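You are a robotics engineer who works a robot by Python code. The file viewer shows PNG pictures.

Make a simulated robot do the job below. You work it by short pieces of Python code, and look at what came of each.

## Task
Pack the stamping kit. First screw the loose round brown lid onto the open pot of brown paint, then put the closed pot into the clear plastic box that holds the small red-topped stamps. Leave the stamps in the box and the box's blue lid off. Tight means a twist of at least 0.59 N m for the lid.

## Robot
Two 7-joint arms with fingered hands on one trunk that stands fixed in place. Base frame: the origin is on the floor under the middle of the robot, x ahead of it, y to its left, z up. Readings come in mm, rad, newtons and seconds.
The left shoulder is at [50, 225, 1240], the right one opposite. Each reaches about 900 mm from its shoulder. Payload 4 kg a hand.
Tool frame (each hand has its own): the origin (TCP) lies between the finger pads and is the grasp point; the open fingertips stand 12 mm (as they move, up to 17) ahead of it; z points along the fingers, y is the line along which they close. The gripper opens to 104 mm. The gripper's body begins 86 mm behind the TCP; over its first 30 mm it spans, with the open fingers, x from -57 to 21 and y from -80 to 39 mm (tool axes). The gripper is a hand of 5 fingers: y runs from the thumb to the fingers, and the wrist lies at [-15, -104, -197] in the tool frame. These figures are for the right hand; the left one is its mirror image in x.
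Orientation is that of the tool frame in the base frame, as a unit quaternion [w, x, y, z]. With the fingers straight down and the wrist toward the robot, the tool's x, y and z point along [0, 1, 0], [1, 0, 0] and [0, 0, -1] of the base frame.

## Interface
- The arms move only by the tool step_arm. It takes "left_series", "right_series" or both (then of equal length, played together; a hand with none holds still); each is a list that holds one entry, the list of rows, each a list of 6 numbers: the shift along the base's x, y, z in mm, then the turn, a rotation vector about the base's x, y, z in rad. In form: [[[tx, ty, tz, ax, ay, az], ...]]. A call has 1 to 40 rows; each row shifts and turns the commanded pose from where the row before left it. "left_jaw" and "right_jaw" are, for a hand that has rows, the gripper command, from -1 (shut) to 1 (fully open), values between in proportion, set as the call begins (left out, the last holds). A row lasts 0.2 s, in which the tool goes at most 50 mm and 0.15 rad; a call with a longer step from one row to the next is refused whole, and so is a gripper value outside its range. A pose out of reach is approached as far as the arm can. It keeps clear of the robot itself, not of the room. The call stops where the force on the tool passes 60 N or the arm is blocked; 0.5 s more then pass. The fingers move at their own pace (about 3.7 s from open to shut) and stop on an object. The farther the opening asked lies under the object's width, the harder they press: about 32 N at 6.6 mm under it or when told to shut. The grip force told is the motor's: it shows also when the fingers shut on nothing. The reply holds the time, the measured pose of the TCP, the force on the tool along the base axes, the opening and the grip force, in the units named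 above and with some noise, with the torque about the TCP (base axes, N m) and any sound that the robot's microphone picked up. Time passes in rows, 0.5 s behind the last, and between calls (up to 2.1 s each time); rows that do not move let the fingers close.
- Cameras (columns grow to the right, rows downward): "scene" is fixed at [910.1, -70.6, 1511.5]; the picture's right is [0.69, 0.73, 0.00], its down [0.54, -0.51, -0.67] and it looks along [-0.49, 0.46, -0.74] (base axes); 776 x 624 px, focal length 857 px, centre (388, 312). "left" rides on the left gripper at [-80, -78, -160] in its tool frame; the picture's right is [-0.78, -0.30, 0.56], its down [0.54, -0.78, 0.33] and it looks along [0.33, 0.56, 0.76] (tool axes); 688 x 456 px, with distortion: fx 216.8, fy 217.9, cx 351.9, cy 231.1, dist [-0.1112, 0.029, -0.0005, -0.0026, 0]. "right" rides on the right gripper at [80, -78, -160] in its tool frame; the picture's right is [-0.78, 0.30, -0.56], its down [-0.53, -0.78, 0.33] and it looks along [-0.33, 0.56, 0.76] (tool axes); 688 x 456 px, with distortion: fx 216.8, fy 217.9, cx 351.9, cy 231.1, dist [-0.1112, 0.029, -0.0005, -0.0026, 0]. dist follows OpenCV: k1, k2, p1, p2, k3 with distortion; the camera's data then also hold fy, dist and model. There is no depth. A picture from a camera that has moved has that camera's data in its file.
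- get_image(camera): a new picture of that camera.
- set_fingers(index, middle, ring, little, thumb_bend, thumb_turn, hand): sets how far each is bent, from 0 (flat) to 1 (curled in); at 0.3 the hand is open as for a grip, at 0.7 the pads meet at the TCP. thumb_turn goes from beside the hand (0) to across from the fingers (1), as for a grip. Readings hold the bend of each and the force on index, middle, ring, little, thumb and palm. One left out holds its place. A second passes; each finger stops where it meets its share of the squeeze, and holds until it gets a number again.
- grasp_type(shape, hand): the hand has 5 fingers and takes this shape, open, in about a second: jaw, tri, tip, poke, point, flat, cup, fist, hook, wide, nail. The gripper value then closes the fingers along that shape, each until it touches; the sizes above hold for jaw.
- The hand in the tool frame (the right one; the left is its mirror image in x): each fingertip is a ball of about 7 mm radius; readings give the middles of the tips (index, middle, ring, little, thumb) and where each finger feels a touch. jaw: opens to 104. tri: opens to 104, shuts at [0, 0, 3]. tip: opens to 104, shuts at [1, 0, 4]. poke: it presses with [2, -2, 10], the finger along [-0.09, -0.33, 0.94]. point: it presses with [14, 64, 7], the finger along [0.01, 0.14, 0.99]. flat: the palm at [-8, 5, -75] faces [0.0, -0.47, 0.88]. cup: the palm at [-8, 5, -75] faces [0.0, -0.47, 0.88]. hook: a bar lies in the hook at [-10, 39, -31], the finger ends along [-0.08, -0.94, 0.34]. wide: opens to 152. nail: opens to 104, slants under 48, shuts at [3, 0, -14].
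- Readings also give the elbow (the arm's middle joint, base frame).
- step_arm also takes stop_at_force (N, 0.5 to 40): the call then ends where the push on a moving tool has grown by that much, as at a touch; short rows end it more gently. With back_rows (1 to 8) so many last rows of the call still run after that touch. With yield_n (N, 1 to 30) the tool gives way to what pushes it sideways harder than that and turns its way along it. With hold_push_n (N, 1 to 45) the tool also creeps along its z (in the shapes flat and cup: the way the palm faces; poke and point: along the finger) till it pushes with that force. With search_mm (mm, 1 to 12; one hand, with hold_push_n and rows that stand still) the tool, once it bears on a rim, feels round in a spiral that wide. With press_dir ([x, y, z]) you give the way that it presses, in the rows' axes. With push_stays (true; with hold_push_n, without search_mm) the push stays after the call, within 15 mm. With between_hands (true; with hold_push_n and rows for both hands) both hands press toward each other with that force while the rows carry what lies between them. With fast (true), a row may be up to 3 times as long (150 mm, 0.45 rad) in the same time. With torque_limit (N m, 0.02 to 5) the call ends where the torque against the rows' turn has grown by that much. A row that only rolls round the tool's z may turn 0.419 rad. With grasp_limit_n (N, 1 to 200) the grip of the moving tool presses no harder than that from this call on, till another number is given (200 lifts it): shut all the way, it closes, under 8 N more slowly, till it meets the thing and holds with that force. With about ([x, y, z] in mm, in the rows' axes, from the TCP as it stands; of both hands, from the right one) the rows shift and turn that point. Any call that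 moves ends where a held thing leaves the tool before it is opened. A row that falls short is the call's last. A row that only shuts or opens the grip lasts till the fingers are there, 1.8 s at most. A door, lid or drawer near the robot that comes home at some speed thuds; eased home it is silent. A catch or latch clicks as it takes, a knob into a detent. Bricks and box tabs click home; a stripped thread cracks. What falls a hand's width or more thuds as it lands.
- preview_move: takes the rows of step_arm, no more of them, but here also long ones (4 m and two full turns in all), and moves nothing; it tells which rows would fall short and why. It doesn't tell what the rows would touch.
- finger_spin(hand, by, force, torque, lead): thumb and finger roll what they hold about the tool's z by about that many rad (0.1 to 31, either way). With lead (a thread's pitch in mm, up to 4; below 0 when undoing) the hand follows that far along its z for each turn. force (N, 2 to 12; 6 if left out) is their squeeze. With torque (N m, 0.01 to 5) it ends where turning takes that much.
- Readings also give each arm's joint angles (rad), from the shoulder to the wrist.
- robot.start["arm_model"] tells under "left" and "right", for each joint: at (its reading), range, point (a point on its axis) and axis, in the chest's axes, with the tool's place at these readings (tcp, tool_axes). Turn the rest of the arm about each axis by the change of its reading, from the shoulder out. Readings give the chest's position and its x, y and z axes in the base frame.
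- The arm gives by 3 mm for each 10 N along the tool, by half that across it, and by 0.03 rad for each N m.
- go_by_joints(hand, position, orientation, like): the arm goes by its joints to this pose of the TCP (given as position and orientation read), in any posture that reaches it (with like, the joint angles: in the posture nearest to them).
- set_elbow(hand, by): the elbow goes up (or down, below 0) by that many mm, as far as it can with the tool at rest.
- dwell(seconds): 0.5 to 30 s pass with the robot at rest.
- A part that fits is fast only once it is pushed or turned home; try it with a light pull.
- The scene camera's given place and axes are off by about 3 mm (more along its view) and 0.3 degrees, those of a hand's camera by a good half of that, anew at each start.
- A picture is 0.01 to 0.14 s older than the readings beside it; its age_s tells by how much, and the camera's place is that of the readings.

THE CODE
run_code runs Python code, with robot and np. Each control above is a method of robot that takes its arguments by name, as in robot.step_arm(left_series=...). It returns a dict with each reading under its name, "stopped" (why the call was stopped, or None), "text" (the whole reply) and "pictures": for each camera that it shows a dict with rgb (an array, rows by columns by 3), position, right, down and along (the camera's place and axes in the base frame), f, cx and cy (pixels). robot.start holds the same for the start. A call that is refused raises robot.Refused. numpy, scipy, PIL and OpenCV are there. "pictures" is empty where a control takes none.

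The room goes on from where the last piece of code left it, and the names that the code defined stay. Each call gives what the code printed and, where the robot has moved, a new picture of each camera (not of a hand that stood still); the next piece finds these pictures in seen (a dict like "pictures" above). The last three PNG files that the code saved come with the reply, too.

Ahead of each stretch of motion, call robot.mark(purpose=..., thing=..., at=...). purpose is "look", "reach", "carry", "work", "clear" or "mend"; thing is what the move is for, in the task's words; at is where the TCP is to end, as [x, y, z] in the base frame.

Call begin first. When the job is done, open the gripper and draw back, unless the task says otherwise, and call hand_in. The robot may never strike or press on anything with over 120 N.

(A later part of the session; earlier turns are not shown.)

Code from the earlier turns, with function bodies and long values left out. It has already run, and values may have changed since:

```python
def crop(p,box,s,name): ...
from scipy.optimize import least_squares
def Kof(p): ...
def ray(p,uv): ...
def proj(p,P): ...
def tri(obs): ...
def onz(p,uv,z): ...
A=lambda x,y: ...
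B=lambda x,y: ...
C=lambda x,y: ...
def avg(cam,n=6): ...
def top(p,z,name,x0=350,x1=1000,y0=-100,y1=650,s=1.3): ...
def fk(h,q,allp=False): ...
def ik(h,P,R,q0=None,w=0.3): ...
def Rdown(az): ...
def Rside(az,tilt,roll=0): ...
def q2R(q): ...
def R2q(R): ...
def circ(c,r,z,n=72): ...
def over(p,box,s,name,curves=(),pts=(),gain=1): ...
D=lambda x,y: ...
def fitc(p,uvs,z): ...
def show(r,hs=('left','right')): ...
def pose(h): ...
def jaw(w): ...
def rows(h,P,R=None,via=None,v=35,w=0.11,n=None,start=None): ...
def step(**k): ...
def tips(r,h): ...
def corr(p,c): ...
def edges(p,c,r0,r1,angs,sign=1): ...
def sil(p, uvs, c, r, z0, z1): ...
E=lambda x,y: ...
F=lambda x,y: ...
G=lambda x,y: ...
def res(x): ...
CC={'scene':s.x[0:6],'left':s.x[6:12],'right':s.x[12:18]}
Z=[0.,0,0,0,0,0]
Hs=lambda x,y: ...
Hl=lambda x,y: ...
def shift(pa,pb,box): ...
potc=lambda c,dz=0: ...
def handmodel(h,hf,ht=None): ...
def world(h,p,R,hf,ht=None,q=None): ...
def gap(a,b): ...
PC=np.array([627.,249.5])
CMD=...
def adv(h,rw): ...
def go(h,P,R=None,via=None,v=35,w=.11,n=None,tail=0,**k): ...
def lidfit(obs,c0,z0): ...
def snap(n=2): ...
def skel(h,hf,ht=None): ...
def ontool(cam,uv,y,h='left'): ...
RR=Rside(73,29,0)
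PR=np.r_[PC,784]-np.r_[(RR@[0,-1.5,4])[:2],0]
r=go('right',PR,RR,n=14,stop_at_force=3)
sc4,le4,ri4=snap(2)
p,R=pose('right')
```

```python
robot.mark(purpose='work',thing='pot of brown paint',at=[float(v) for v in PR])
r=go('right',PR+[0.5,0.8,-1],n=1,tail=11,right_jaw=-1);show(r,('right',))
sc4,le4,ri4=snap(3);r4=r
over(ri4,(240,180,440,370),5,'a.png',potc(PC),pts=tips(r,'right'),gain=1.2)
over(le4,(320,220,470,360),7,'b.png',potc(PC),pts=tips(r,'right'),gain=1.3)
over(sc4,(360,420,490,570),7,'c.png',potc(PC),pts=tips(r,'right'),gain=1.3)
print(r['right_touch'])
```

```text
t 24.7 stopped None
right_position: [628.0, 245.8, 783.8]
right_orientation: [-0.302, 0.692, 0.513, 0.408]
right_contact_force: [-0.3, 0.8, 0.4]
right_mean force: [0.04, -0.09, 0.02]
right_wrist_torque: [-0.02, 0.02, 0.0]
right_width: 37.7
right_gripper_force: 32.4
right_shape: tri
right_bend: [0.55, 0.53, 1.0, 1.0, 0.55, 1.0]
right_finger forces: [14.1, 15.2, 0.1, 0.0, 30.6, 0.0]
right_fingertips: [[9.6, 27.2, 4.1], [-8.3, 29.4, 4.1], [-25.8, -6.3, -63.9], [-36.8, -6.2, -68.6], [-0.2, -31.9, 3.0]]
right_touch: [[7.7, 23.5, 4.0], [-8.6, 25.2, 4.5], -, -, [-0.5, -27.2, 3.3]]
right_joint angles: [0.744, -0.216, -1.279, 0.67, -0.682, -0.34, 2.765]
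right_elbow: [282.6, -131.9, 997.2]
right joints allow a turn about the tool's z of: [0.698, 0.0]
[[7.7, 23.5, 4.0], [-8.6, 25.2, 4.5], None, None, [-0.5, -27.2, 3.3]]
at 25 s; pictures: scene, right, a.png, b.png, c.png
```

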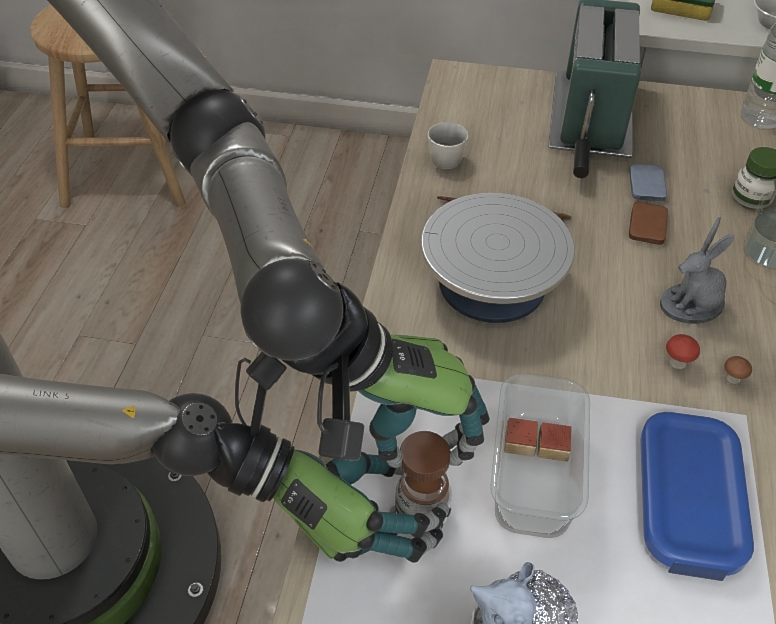

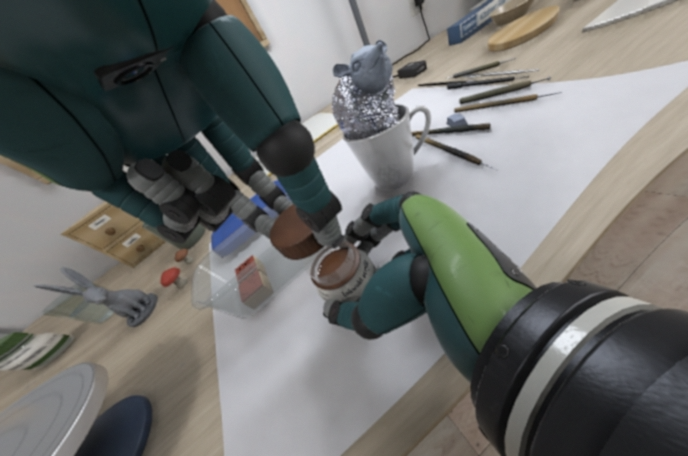

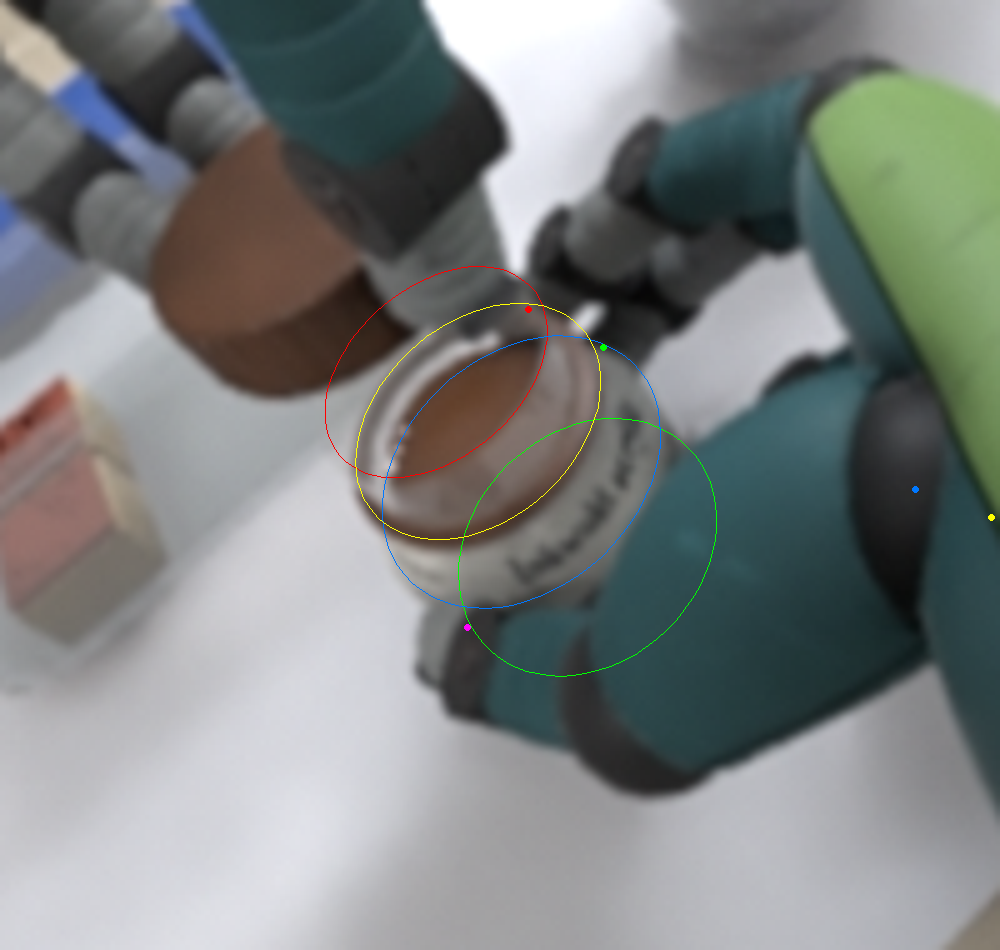

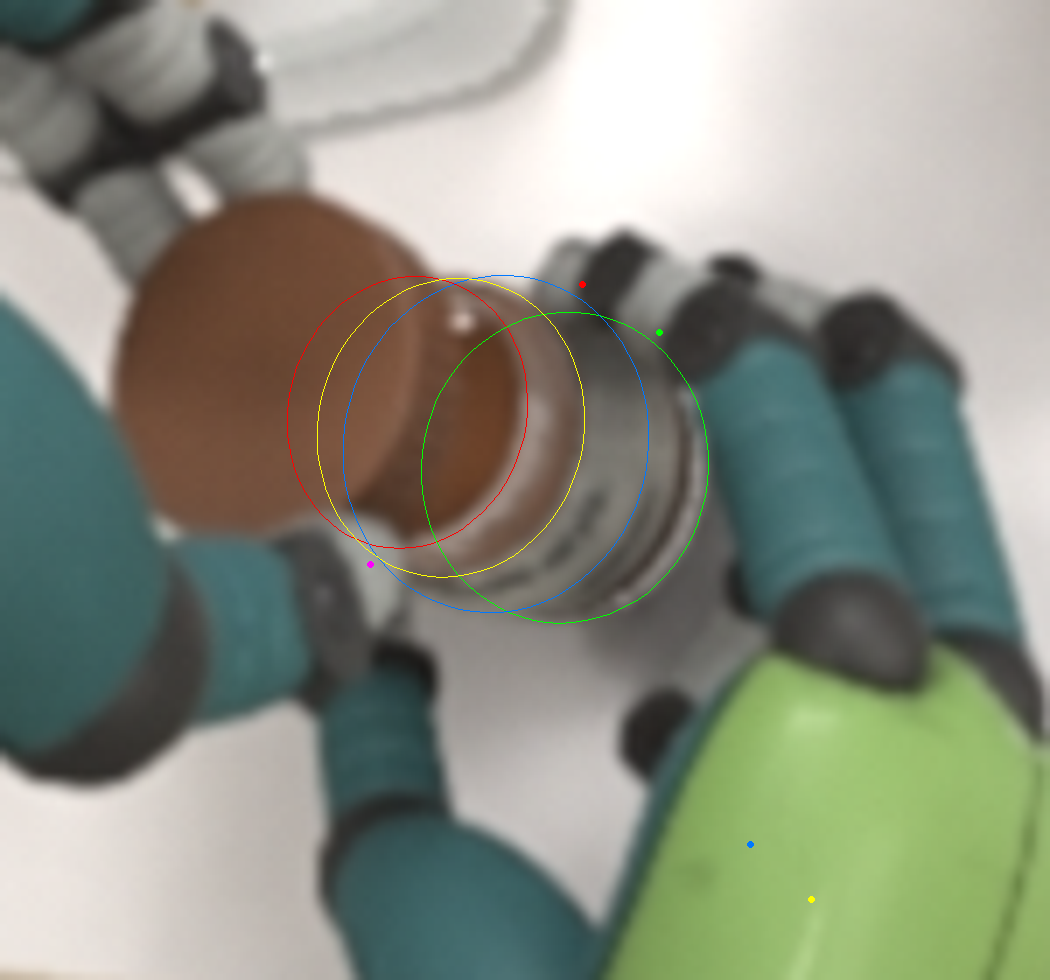

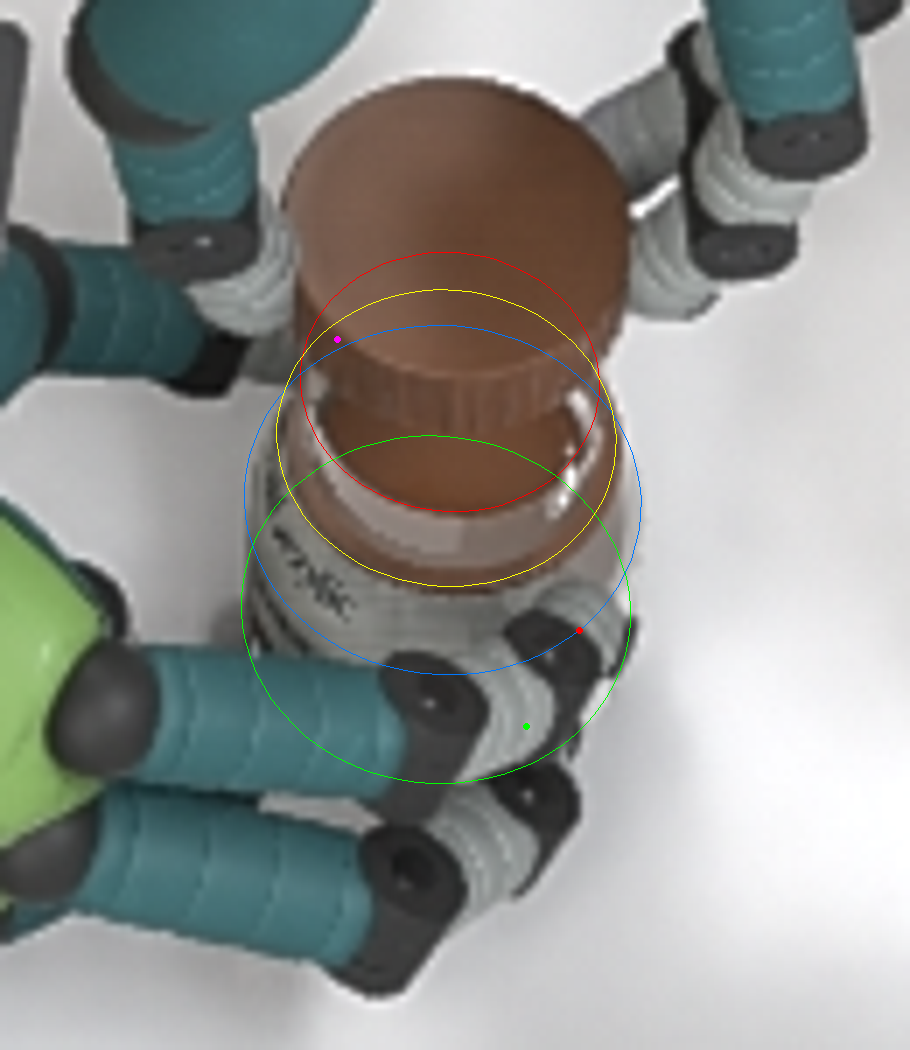

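```python
def cp(box,s,L): return [(box[0]+x/s-.5,box[1]+y/s-.5) for x,y in L]
bs,bl,br=(360,420,490,570),(320,220,470,360),(240,180,440,370)
ls=cp(bs,7,[(450,75),(360,97),(295,165),(545,95),(615,160),(632,212),(450,431),(370,412),(540,411),(615,335)])
ll=cp(bl,7,[(280,190),(200,212),(130,295),(112,380),(350,208),(420,260),(455,400),(420,480)])
lr=cp(br,5,[(152,280),(165,320),(210,370),(280,398),(350,378),(200,185),(260,135)])
for o in ([(sc4,ls),(le4,ll),(ri4,lr)],[(sc4,ls),(le4,ll)],[(sc4,ls),(ri4,lr)]): print(lidfit(o,[627,250],841))
L,_=lidfit([(sc4,ls),(le4,ll),(ri4,lr)],[627,250],841)
p,R=pose('left');print('lid bottom in tool',R.T@(L-p))
for cam,e in ((sc4,ls),(le4,ll),(ri4,lr)):
    print('lid',least_squares(lambda c:sil(cam,e,c,22.85,L[2],L[2]+12),L[:2]).x)
rs=cp(bs,7,[(455,513),(380,492),(325,440),(530,490),(575,440)]);rl=cp(bl,7,[(520,400),(500,470),(440,530),(505,325)]);rr=cp(br,5,[(400,490),(470,458),(530,390),(548,345)])
for cam,e in ((sc4,rs),(le4,rl),(ri4,rr)):
    print('rim',least_squares(lambda c:sil(cam,e,c,19.3,814.4,814.4),PC).x)
ss=cp(bs,7,[(455,594),(350,555),(280,450),(560,555),(620,450)]);sr=cp(br,5,[(440,553),(355,490),(520,520),(598,400),(375,400)])
for cam,e in ((sc4,ss),(ri4,sr)):
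    print('shoulder',least_squares(lambda c:sil(cam,e,c,23.2,799.7,799.7),PC).x)
cv=[circ(L,22.85,L[2]),circ(L,22.85,L[2]+12)]
over(ri4,(250,190,390,320),7,'a.png',cv,gain=1.3)
over(sc4,(380,420,470,520),9,'b.png',cv,gain=1.3)
Wr=world('right',*pose('right'),29,33,q=r['right_joint angles']);q=np.array(r['left_joint angles'])
for ph in range(110,-61,-10):
    q,e=ik('left',np.r_[PC,816],Rdown(ph),q)
    print(ph,gap(world('left',np.r_[PC,816]+Rdown(ph)[:,1]*2,Rdown(ph),24,30,q=q),Wr),gap(world('left',np.r_[PC,816]+Rdown(ph)[:,1]*2,Rdown(ph),35,37,q=q),Wr))
```

```text
(array([626.667, 249.812, 841.012]), np.float64(1.621859232071035))
(array([626.717, 249.621, 840.918]), np.float64(1.5265169082596728))
(array([626.86 , 249.347, 840.846]), np.float64(1.029164676806154))
lid bottom in tool [ 0.188 -1.411 11.989]
lid [627.083 248.862]
lid [626.329 250.638]
lid [626.603 249.85 ]
rim [627.134 249.109]
rim [627.718 250.259]
rim [624.78  249.309]
shoulder [627.342 249.878]
shoulder [625.651 250.149]
110 (4.0, 'thb', 'idx') (-1.0, 'thb', 'idx')
100 (5.0, 'thb', 'idx') (1.0, 'thb', 'idx')
90 (7.0, 'fore', 'cam') (4.0, 'thb', 'idx')
80 (6.0, 'fore', 'cam') (6.0, 'fore', 'cam')
70 (6.0, 'fore', 'cam') (6.0, 'fore', 'cam')
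60 (9.0, 'fore', 'cam') (9.0, 'fore', 'cam')
50 (13.0, 'thb', 'thb') (8.0, 'thb', 'thb')
40 (10.0, 'thb', 'thb') (5.0, 'thb', 'thb')
30 (7.0, 'thb', 'thb') (2.0, 'thb', 'thb')
20 (6.0, 'thb', 'thb') (1.0, 'thb', 'thb')
10 (5.0, 'idx', 'idx') (2.0, 'thb', 'thb')
0 (3.0, 'idx', 'idx') (2.0, 'idx', 'idx')
-10 (2.0, 'idx', 'idx') (-2.0, 'idx', 'idx')
-20 (2.0, 'idx', 'idx') (-5.0, 'idx', 'idx')
-30 (3.0, 'idx', 'idx') (-6.0, 'idx', 'idx')
-40 (3.0, 'mid', 'idx') (-4.0, 'idx', 'idx')
-50 (2.0, 'mid', 'idx') (-6.0, 'mid', 'idx')
-60 (2.0, 'mid', 'idx') (-6.0, 'mid', 'idx')
at 25 s; pictures: a.png, b.png
```

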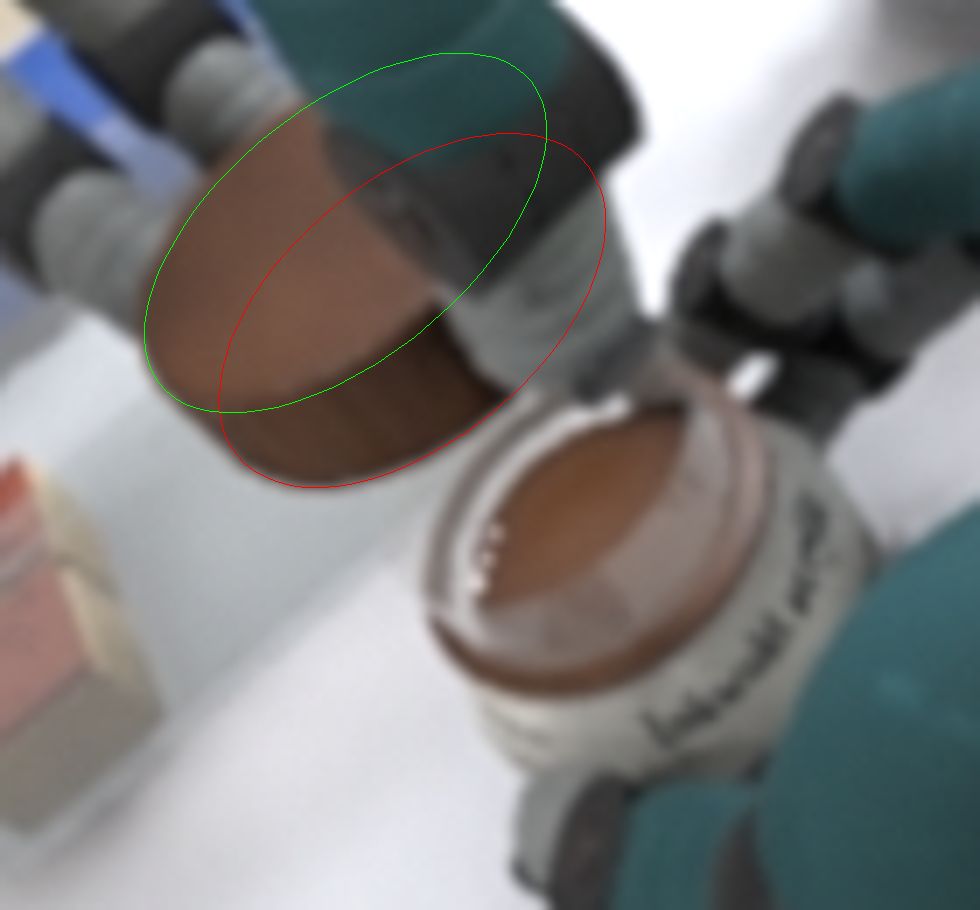

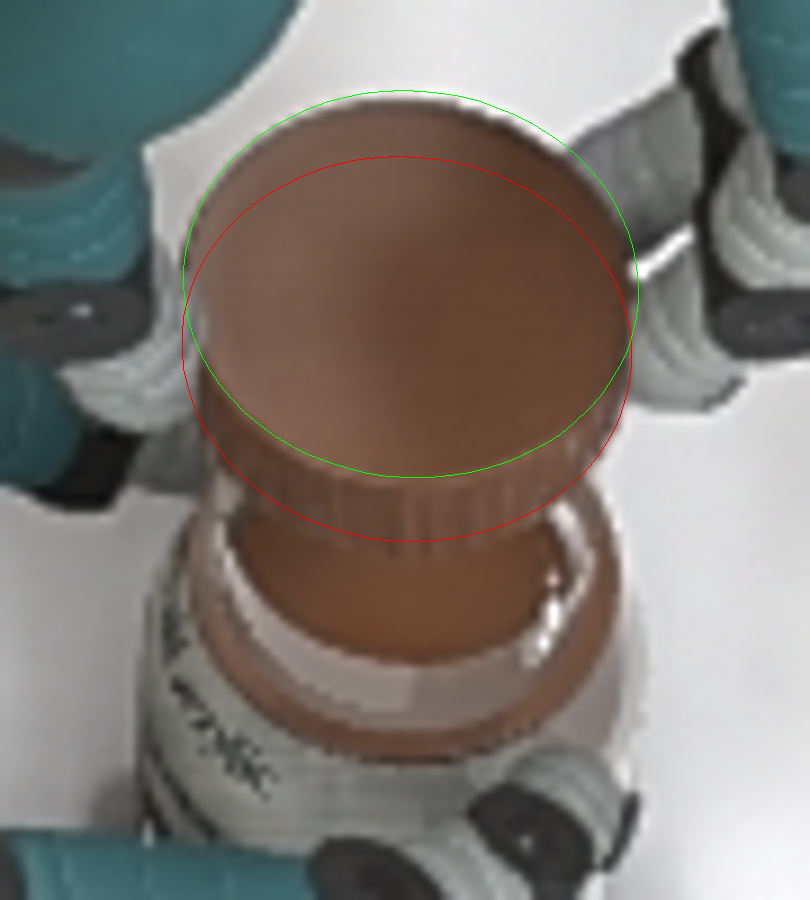

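```python
PC=np.array([626.9,249.6])
def tcpat(ph,z,off=1.7): return np.r_[PC,z]+Rdown(ph)[:,1]*off
rw=rows('left',tcpat(95,830),Rdown(95),start=CMD['left'])
test=rw+[[0,0,-13,0,0,0]]+[[0,0,0,0,0,-.1]]*18
pv=robot.preview_move(left_series=[test]);print(pv['text'])
assert pv['text'].startswith('every row')
robot.mark(purpose='carry',thing='round brown lid',at=[float(v) for v in tcpat(95,820)])
r=go('left',tcpat(95,830),Rdown(95));show(r)
sc5,le5,ri5=snap(2)
p,R=pose('left');L=p+R@[.2,-1.5,12.3];print(L)
cv=[circ(L,22.85,L[2]),circ(L,22.85,L[2]+13),circ(PC,20,814.4),circ(PC,23.2,799.7)]
over(ri5,(250,190,390,330),7,'a.png',cv,gain=1.3)
over(le5,(320,220,450,340),7,'b.png',cv,gain=1.3)
over(sc5,(370,420,480,540),8,'c.png',cv,gain=1.3)
```

```text
every row is in reach
left fingertips at the last pose, as now bent (base frame): [[650.0, 238.0, 813.0], [652.0, 256.0, 813.0], [628.0, 277.0, 883.0], [628.0, 288.0, 887.0], [599.0, 255.0, 814.0]]
t 26.8 stopped None
left_position: [628.3, 250.3, 830.1]
left_orientation: [0.0, -0.042, 0.999, -0.001]
left_contact_force: [-0.3, 0.0, -0.5]
left_wrist_torque: [0.0, -0.02, 0.0]
left_width: 33.4
left_gripper_force: 20.3
left_shape: tri
left_bend: [0.57, 0.58, 1.0, 1.0, 0.55, 1.0]
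left_finger forces: [9.8, 10.3, 0.1, 0.0, 20.9, 0.1]
left_fingertips: [[-9.2, 24.0, 4.4], [9.1, 23.0, 3.7], [25.9, -3.2, -65.9], [37.7, -4.7, -69.7], [-0.9, -28.9, 3.9]]
left_touch: [[-8.7, 20.0, 4.2], [8.4, 18.1, 3.6], -, -, [-1.4, -24.1, 2.5]]
left_joint angles: [0.766, 0.068, -0.415, 1.007, -0.297, -1.916, 1.808]
left_elbow: [305.7, 239.3, 1002.7]
right_position: [628.0, 245.9, 783.9]
right_orientation: [-0.302, 0.692, 0.513, 0.408]
right_contact_force: [-0.2, -1.0, 1.1]
right_wrist_torque: [0.03, -0.04, -0.02]
right_width: 37.7
right_gripper_force: 31.8
right_shape: tri
right_bend: [0.55, 0.53, 1.0, 1.0, 0.55, 1.0]
right_finger forces: [14.1, 15.3, 0.1, 0.0, 30.6, 0.0]
right_fingertips: [[9.6, 27.2, 4.1], [-8.3, 29.4, 4.1], [-25.5, -4.7, -65.0], [-36.8, -5.3, -70.3], [-0.2, -31.9, 3.0]]
right_touch: [[8.0, 23.0, 4.5], [-9.2, 24.4, 3.4], -, -, [0.2, -27.0, 3.5]]
right_joint angles: [0.744, -0.216, -1.279, 0.67, -0.682, -0.34, 2.765]
right_elbow: [282.6, -131.9, 997.2]
left joints allow a turn about the tool's z of: [3.665, -0.698]
[628.228 248.764 817.803]
at 27 s; pictures: scene, left, a.png, b.png, c.png
```

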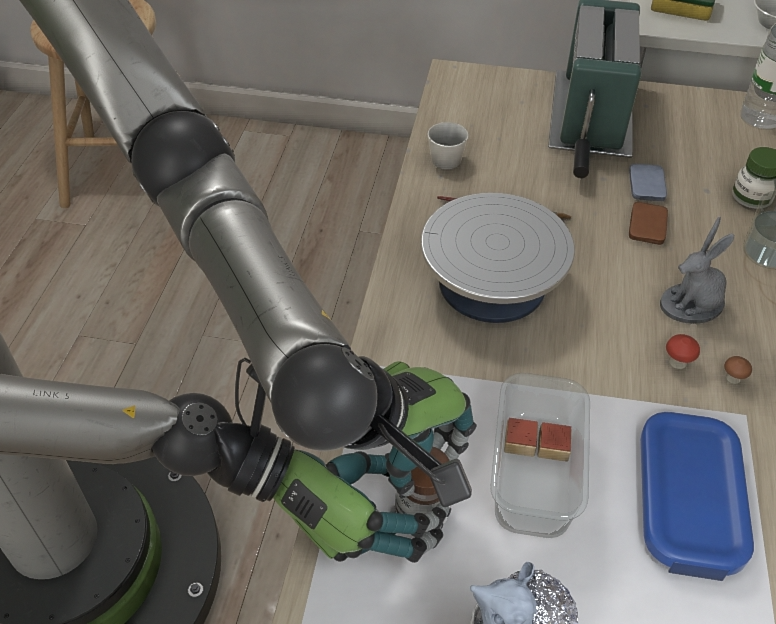

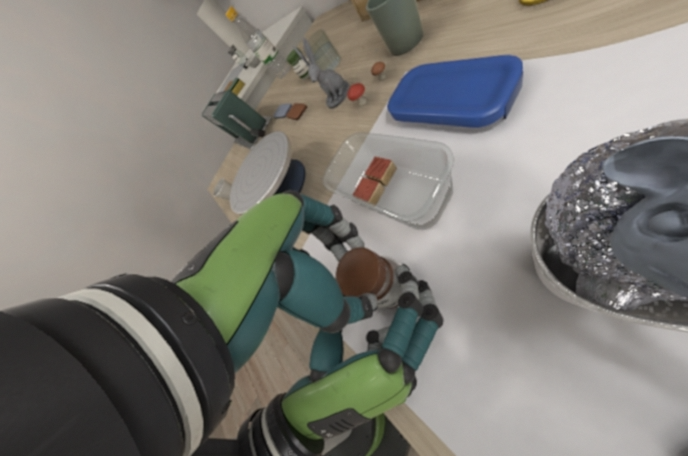

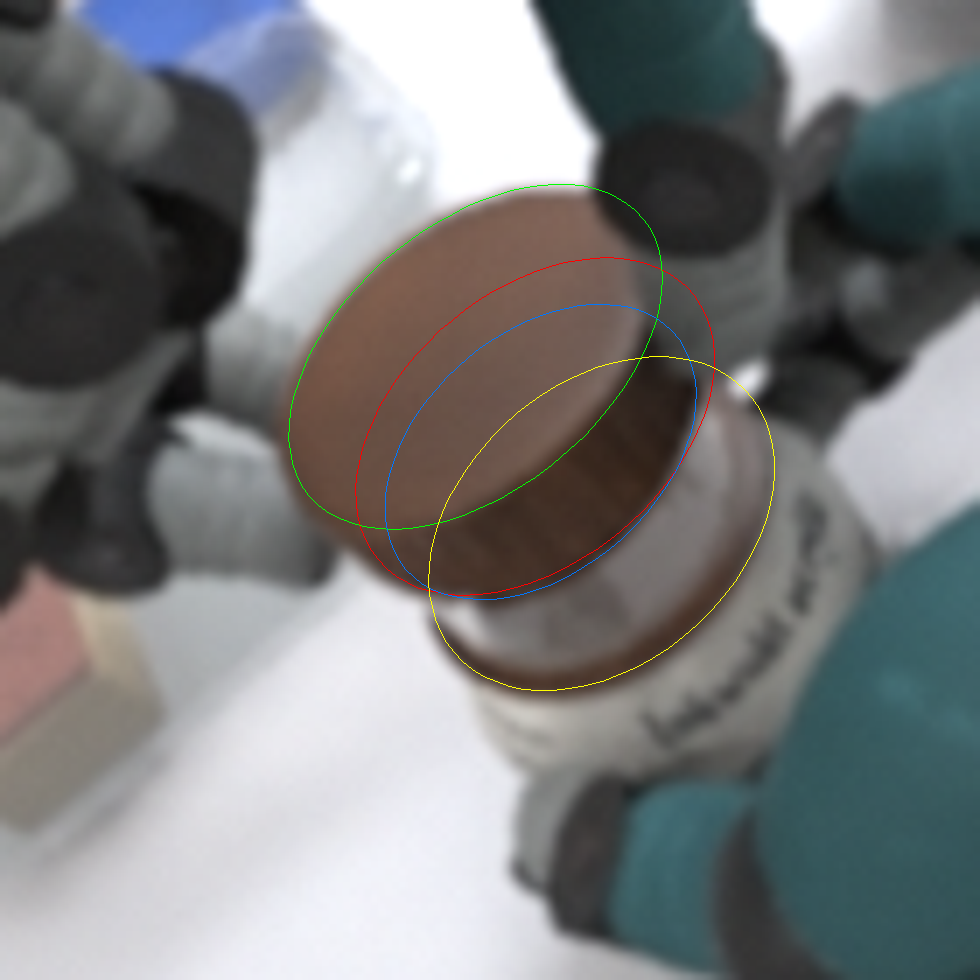

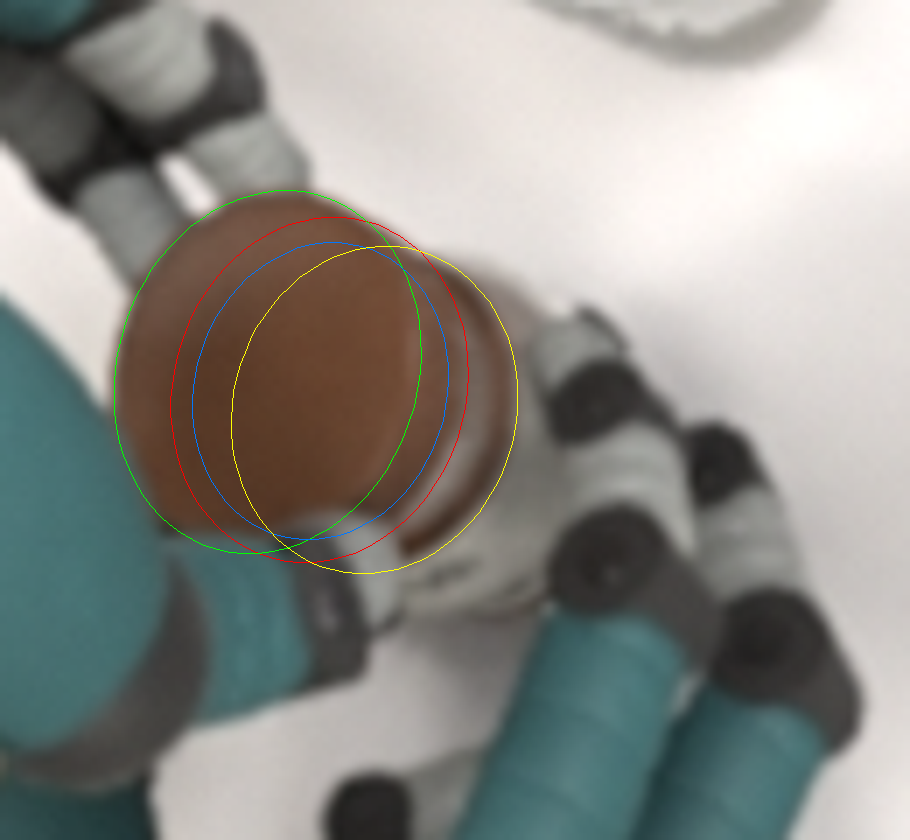

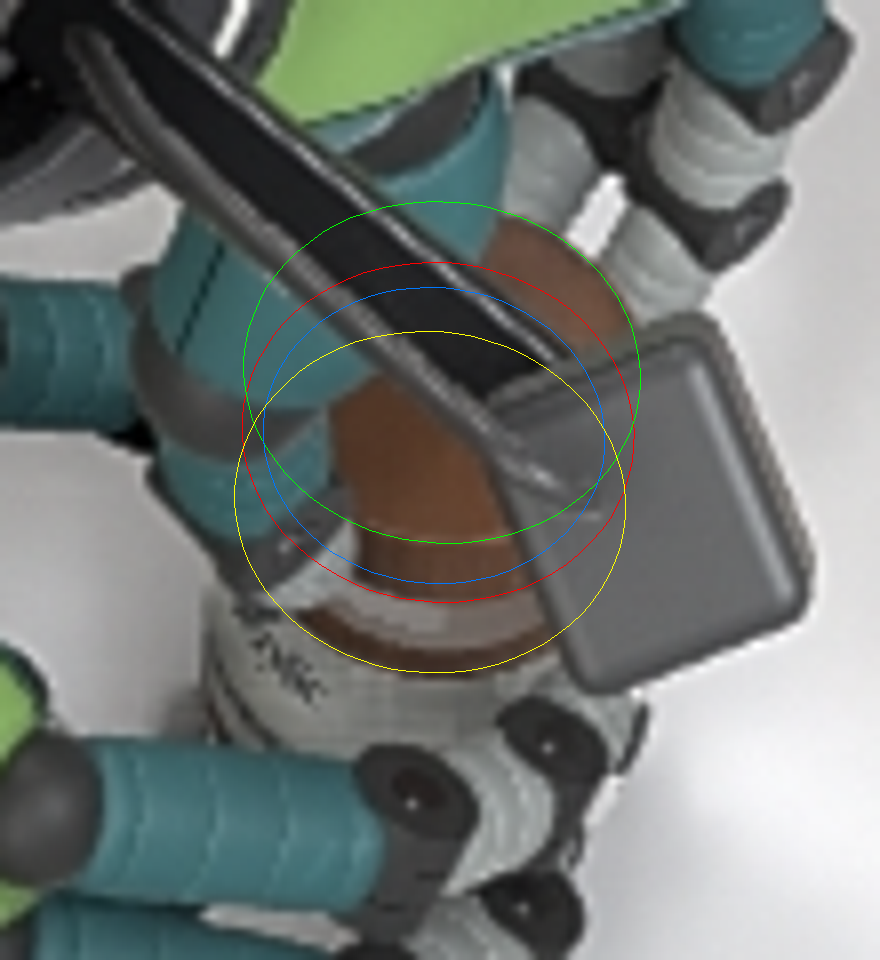

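```python
rw=[[-.1,.05,-1.5,0,0,0]]*3+[[0,0,-1.,0,0,0]]*10
r=step(left_series=[rw],stop_at_force=4);show(r)
def look():
    global sc5,le5,ri5
    sc5,le5,ri5=snap(2)
    p,R=pose('left');L=p+R@[.2,-1.5,12.3];print('lid by hand',L,'phi',np.degrees(np.arctan2(R[1,1],R[0,1])))
    cv=[circ(PC,22.85,L[2]),circ(PC,22.85,L[2]+13),circ(PC,23.2,799.7)]
    over(ri5,(250,190,410,350),6,'a.png',cv,gain=1.4)
    over(le5,(300,200,460,360),6,'b.png',cv,gain=1.4)
    over(sc5,(350,410,500,570),6,'c.png',cv,gain=1.3)
look()
```

```text
t 29.1 stopped stopped in row 9 (left hand): the force on the tool changed by as much as was asked; the commanded pose now lies on the row's line, as far along as the tool got
left_position: [628.2, 251.2, 826.2]
left_orientation: [0.0, -0.04, 0.999, 0.0]
left_contact_force: [0.6, 0.0, 2.4]
left_wrist_torque: [0.01, 0.01, -0.01]
left_width: 33.4
left_gripper_force: 20.3
left_shape: tri
left_bend: [0.57, 0.58, 1.0, 1.0, 0.55, 1.0]
left_finger forces: [9.9, 11.0, 0.1, 0.0, 21.6, 0.0]
left_fingertips: [[-9.2, 24.0, 4.4], [8.5, 22.3, 3.8], [25.9, -3.2, -65.9], [37.7, -4.7, -69.7], [-0.9, -28.9, 3.9]]
left_touch: [[-8.7, 19.4, 3.6], [7.6, 18.2, 3.8], -, -, [-0.9, -24.3, 4.2]]
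left_joint angles: [0.764, 0.066, -0.415, 0.997, -0.298, -1.902, 1.812]
left_elbow: [304.5, 241.4, 1000.3]
right_position: [627.9, 245.9, 784.2]
right_orientation: [-0.301, 0.692, 0.514, 0.409]
right_contact_force: [-0.7, -0.1, 0.1]
right_wrist_torque: [-0.01, -0.12, 0.0]
right_width: 37.7
right_gripper_force: 31.7
right_shape: tri
right_bend: [0.55, 0.53, 1.0, 1.0, 0.55, 1.0]
right_finger forces: [16.9, 15.4, 0.0, 0.1, 32.0, 0.0]
right_fingertips: [[7.7, 26.5, 4.6], [-10.3, 29.5, 4.5], [-25.6, -4.3, -64.6], [-36.8, -5.3, -70.3], [-0.3, -31.5, 2.7]]
right_touch: [[7.4, 23.3, 4.7], [-9.2, 25.2, 3.6], -, -, [-0.4, -26.9, 3.4]]
right_joint angles: [0.744, -0.216, -1.279, 0.672, -0.689, -0.34, 2.766]
right_elbow: [282.6, -131.9, 997.2]
left joints allow a turn about the tool's z of: [3.665, -0.698]
stopped in row 9 (left hand): the force on the tool changed by as much as was asked; the commanded pose now lies on the row's line, as far along as the tool got
lid by hand [628.121 249.689 813.9  ] phi 94.58580099908738
at 29 s; pictures: scene, left, a.png, b.png, c.png
```

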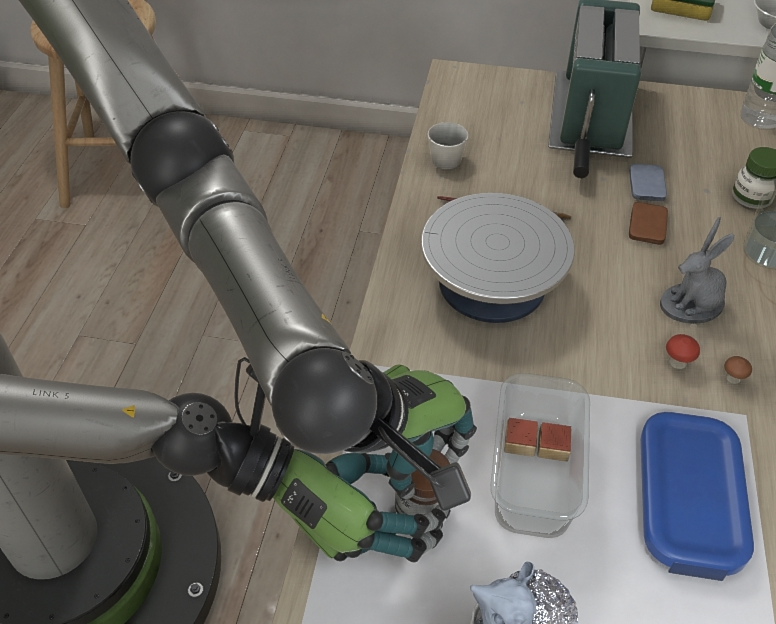

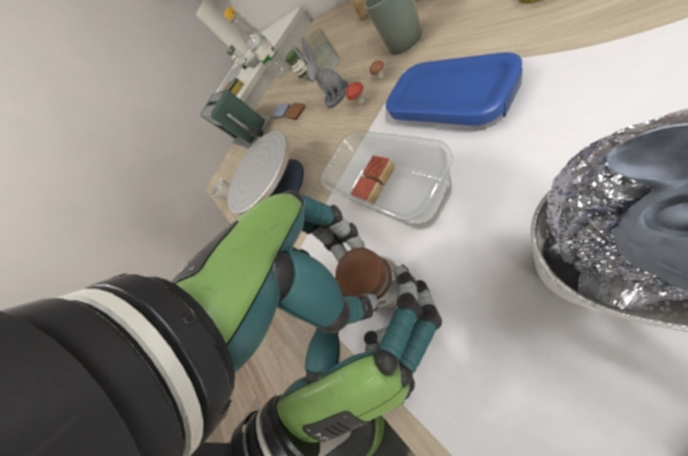

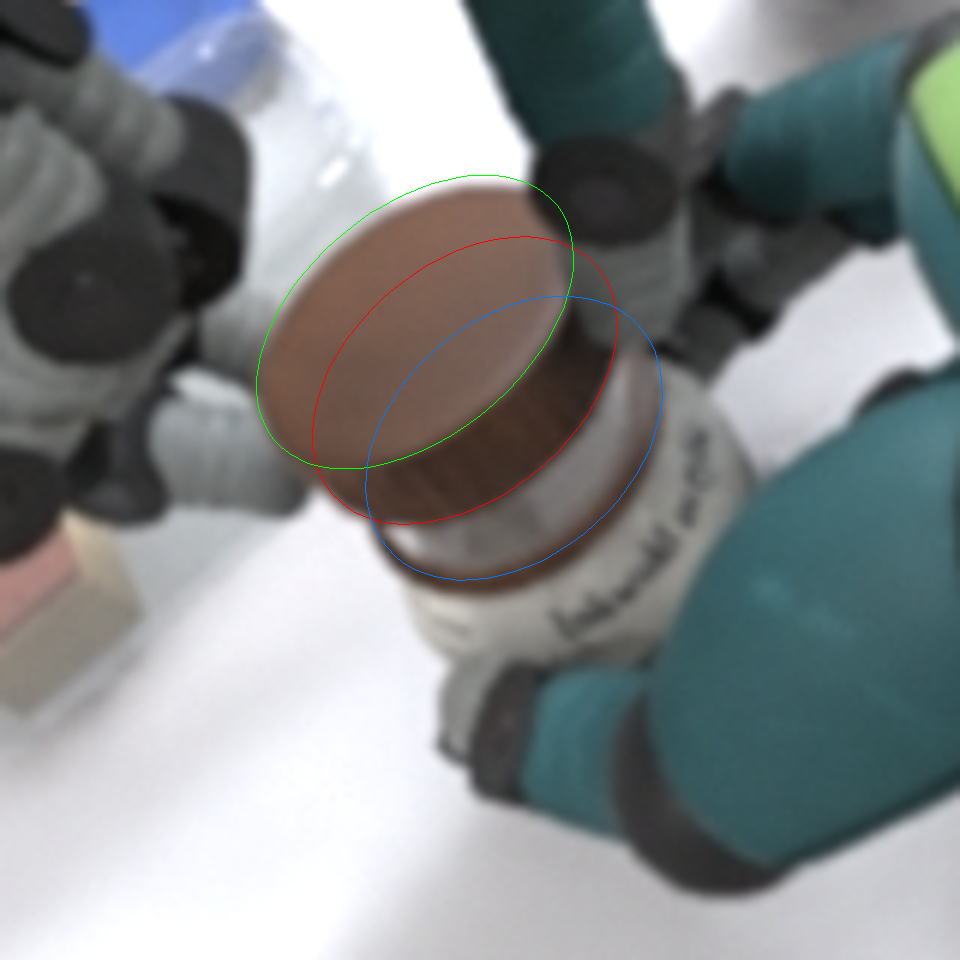

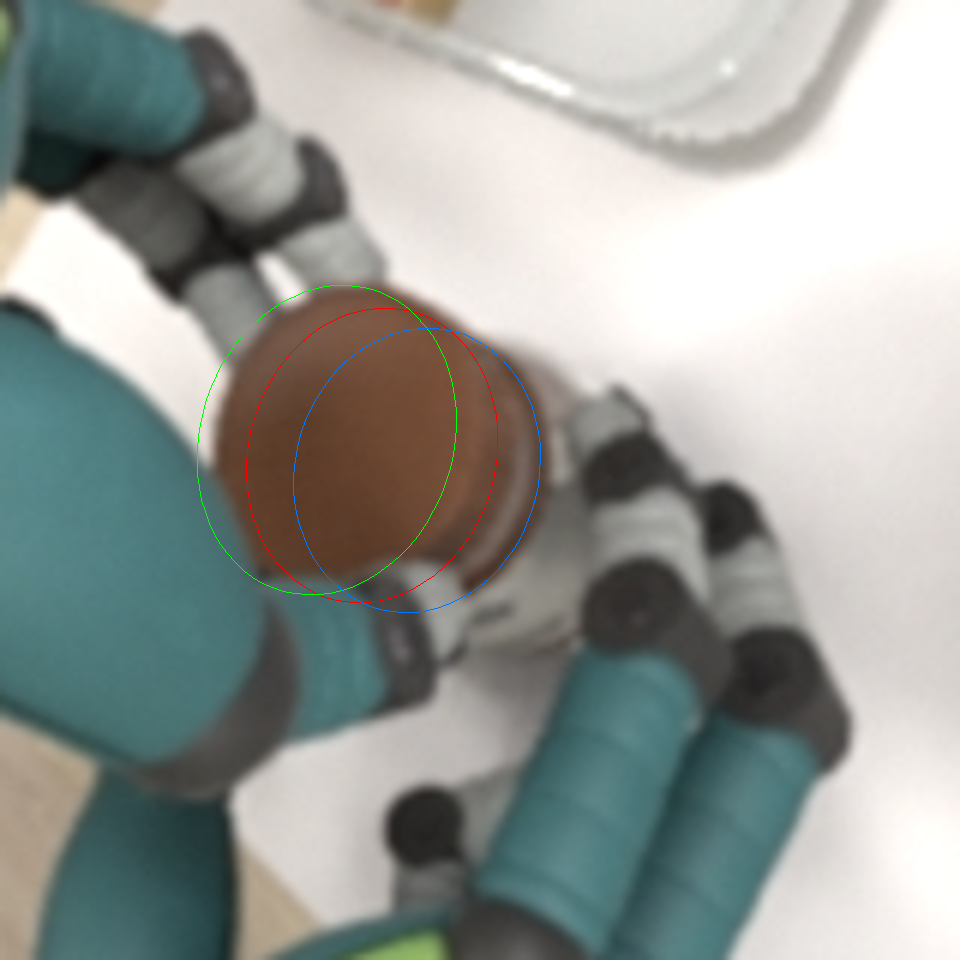

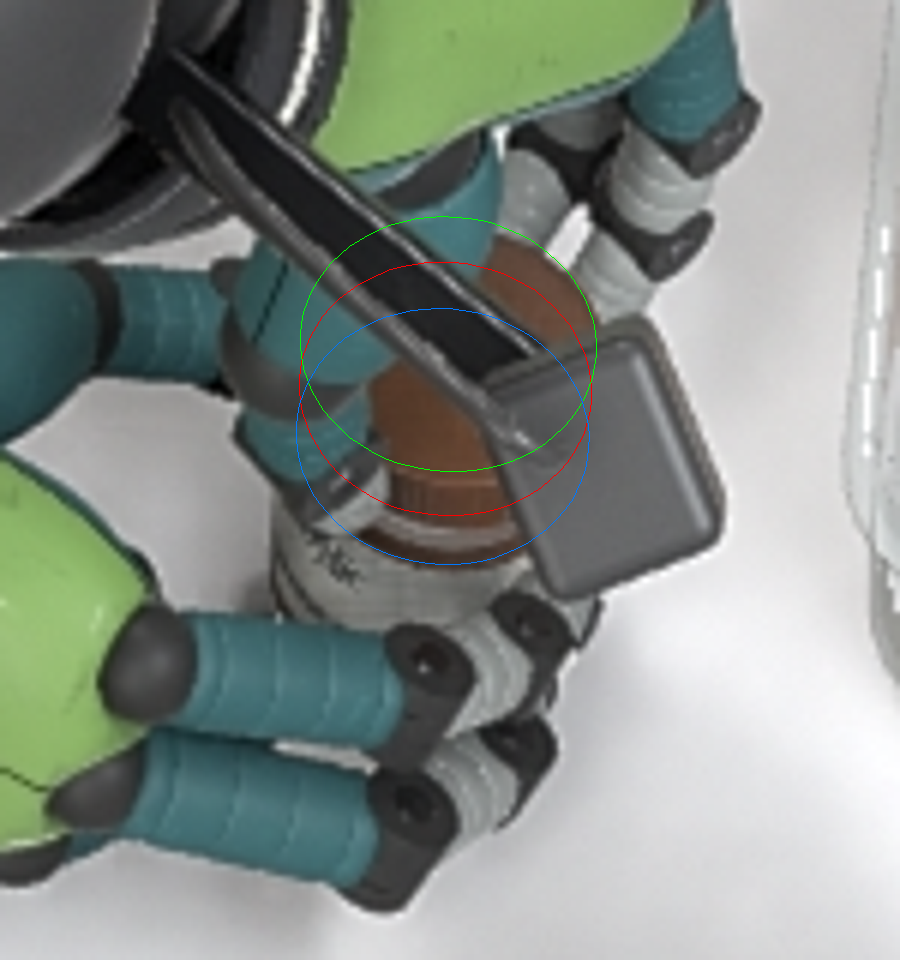

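```python
robot.mark(purpose='work',thing='round brown lid',at=[float(v) for v in tcpat(95,820)])
r=step(left_series=[[Z]*3],hold_push_n=8,search_mm=3);show(r)
look()
```

```text
t 46.4 stopped None
left_position: [624.9, 253.0, 817.6]
left_orientation: [0.001, -0.041, 0.999, 0.001]
left_contact_force: [1.8, -0.1, 5.6]
left_mean force: [-1.54, 0.24, 5.53]
left_wrist_torque: [0.04, 0.03, 0.01]
left_width: 32.0
left_gripper_force: 20.6
left_shape: tri
left_bend: [0.57, 0.58, 1.0, 1.0, 0.55, 1.0]
left_finger forces: [9.7, 11.5, 0.1, 0.0, 21.6, 0.0]
left_fingertips: [[-9.2, 24.0, 4.4], [8.5, 22.3, 3.8], [25.9, -3.2, -65.9], [37.7, -4.7, -69.7], [-1.6, -29.3, 2.8]]
left_touch: [[-8.9, 19.0, 3.7], [6.9, 17.3, 3.8], -, -, [-0.8, -24.0, 3.1]]
left_joint angles: [0.745, 0.059, -0.396, 1.0, -0.323, -1.888, 1.812]
left_elbow: [301.3, 238.4, 995.5]
right_position: [628.0, 246.0, 783.9]
right_orientation: [-0.302, 0.692, 0.513, 0.408]
right_contact_force: [-2.2, -0.4, 0.3]
right_mean force: [1.26, -0.26, 1.54]
right_wrist_torque: [0.01, -0.07, 0.01]
right_width: 36.4
right_gripper_force: 31.6
right_shape: tri
right_bend: [0.55, 0.54, 1.0, 1.0, 0.55, 1.0]
right_finger forces: [15.3, 14.8, 0.0, 0.0, 32.8, 0.0]
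right_fingertips: [[9.2, 25.9, 4.0], [-9.0, 28.1, 3.1], [-25.6, -4.3, -64.6], [-36.8, -5.3, -70.3], [-0.2, -31.8, 2.4]]
right_touch: [[8.7, 23.7, 4.7], [-8.9, 23.7, 4.1], -, -, [0.0, -28.3, 3.1]]
right_joint angles: [0.742, -0.216, -1.279, 0.674, -0.686, -0.34, 2.765]
right_elbow: [283.3, -131.5, 992.4]
left joints allow a turn about the tool's z of: [3.665, -0.698]
the left tool went since the first touch: [-3.0, 0.7, -0.3]
lid by hand [624.847 251.514 805.297] phi 94.70043328291135
at 46 s; pictures: scene, left, a.png, b.png, c.png
```

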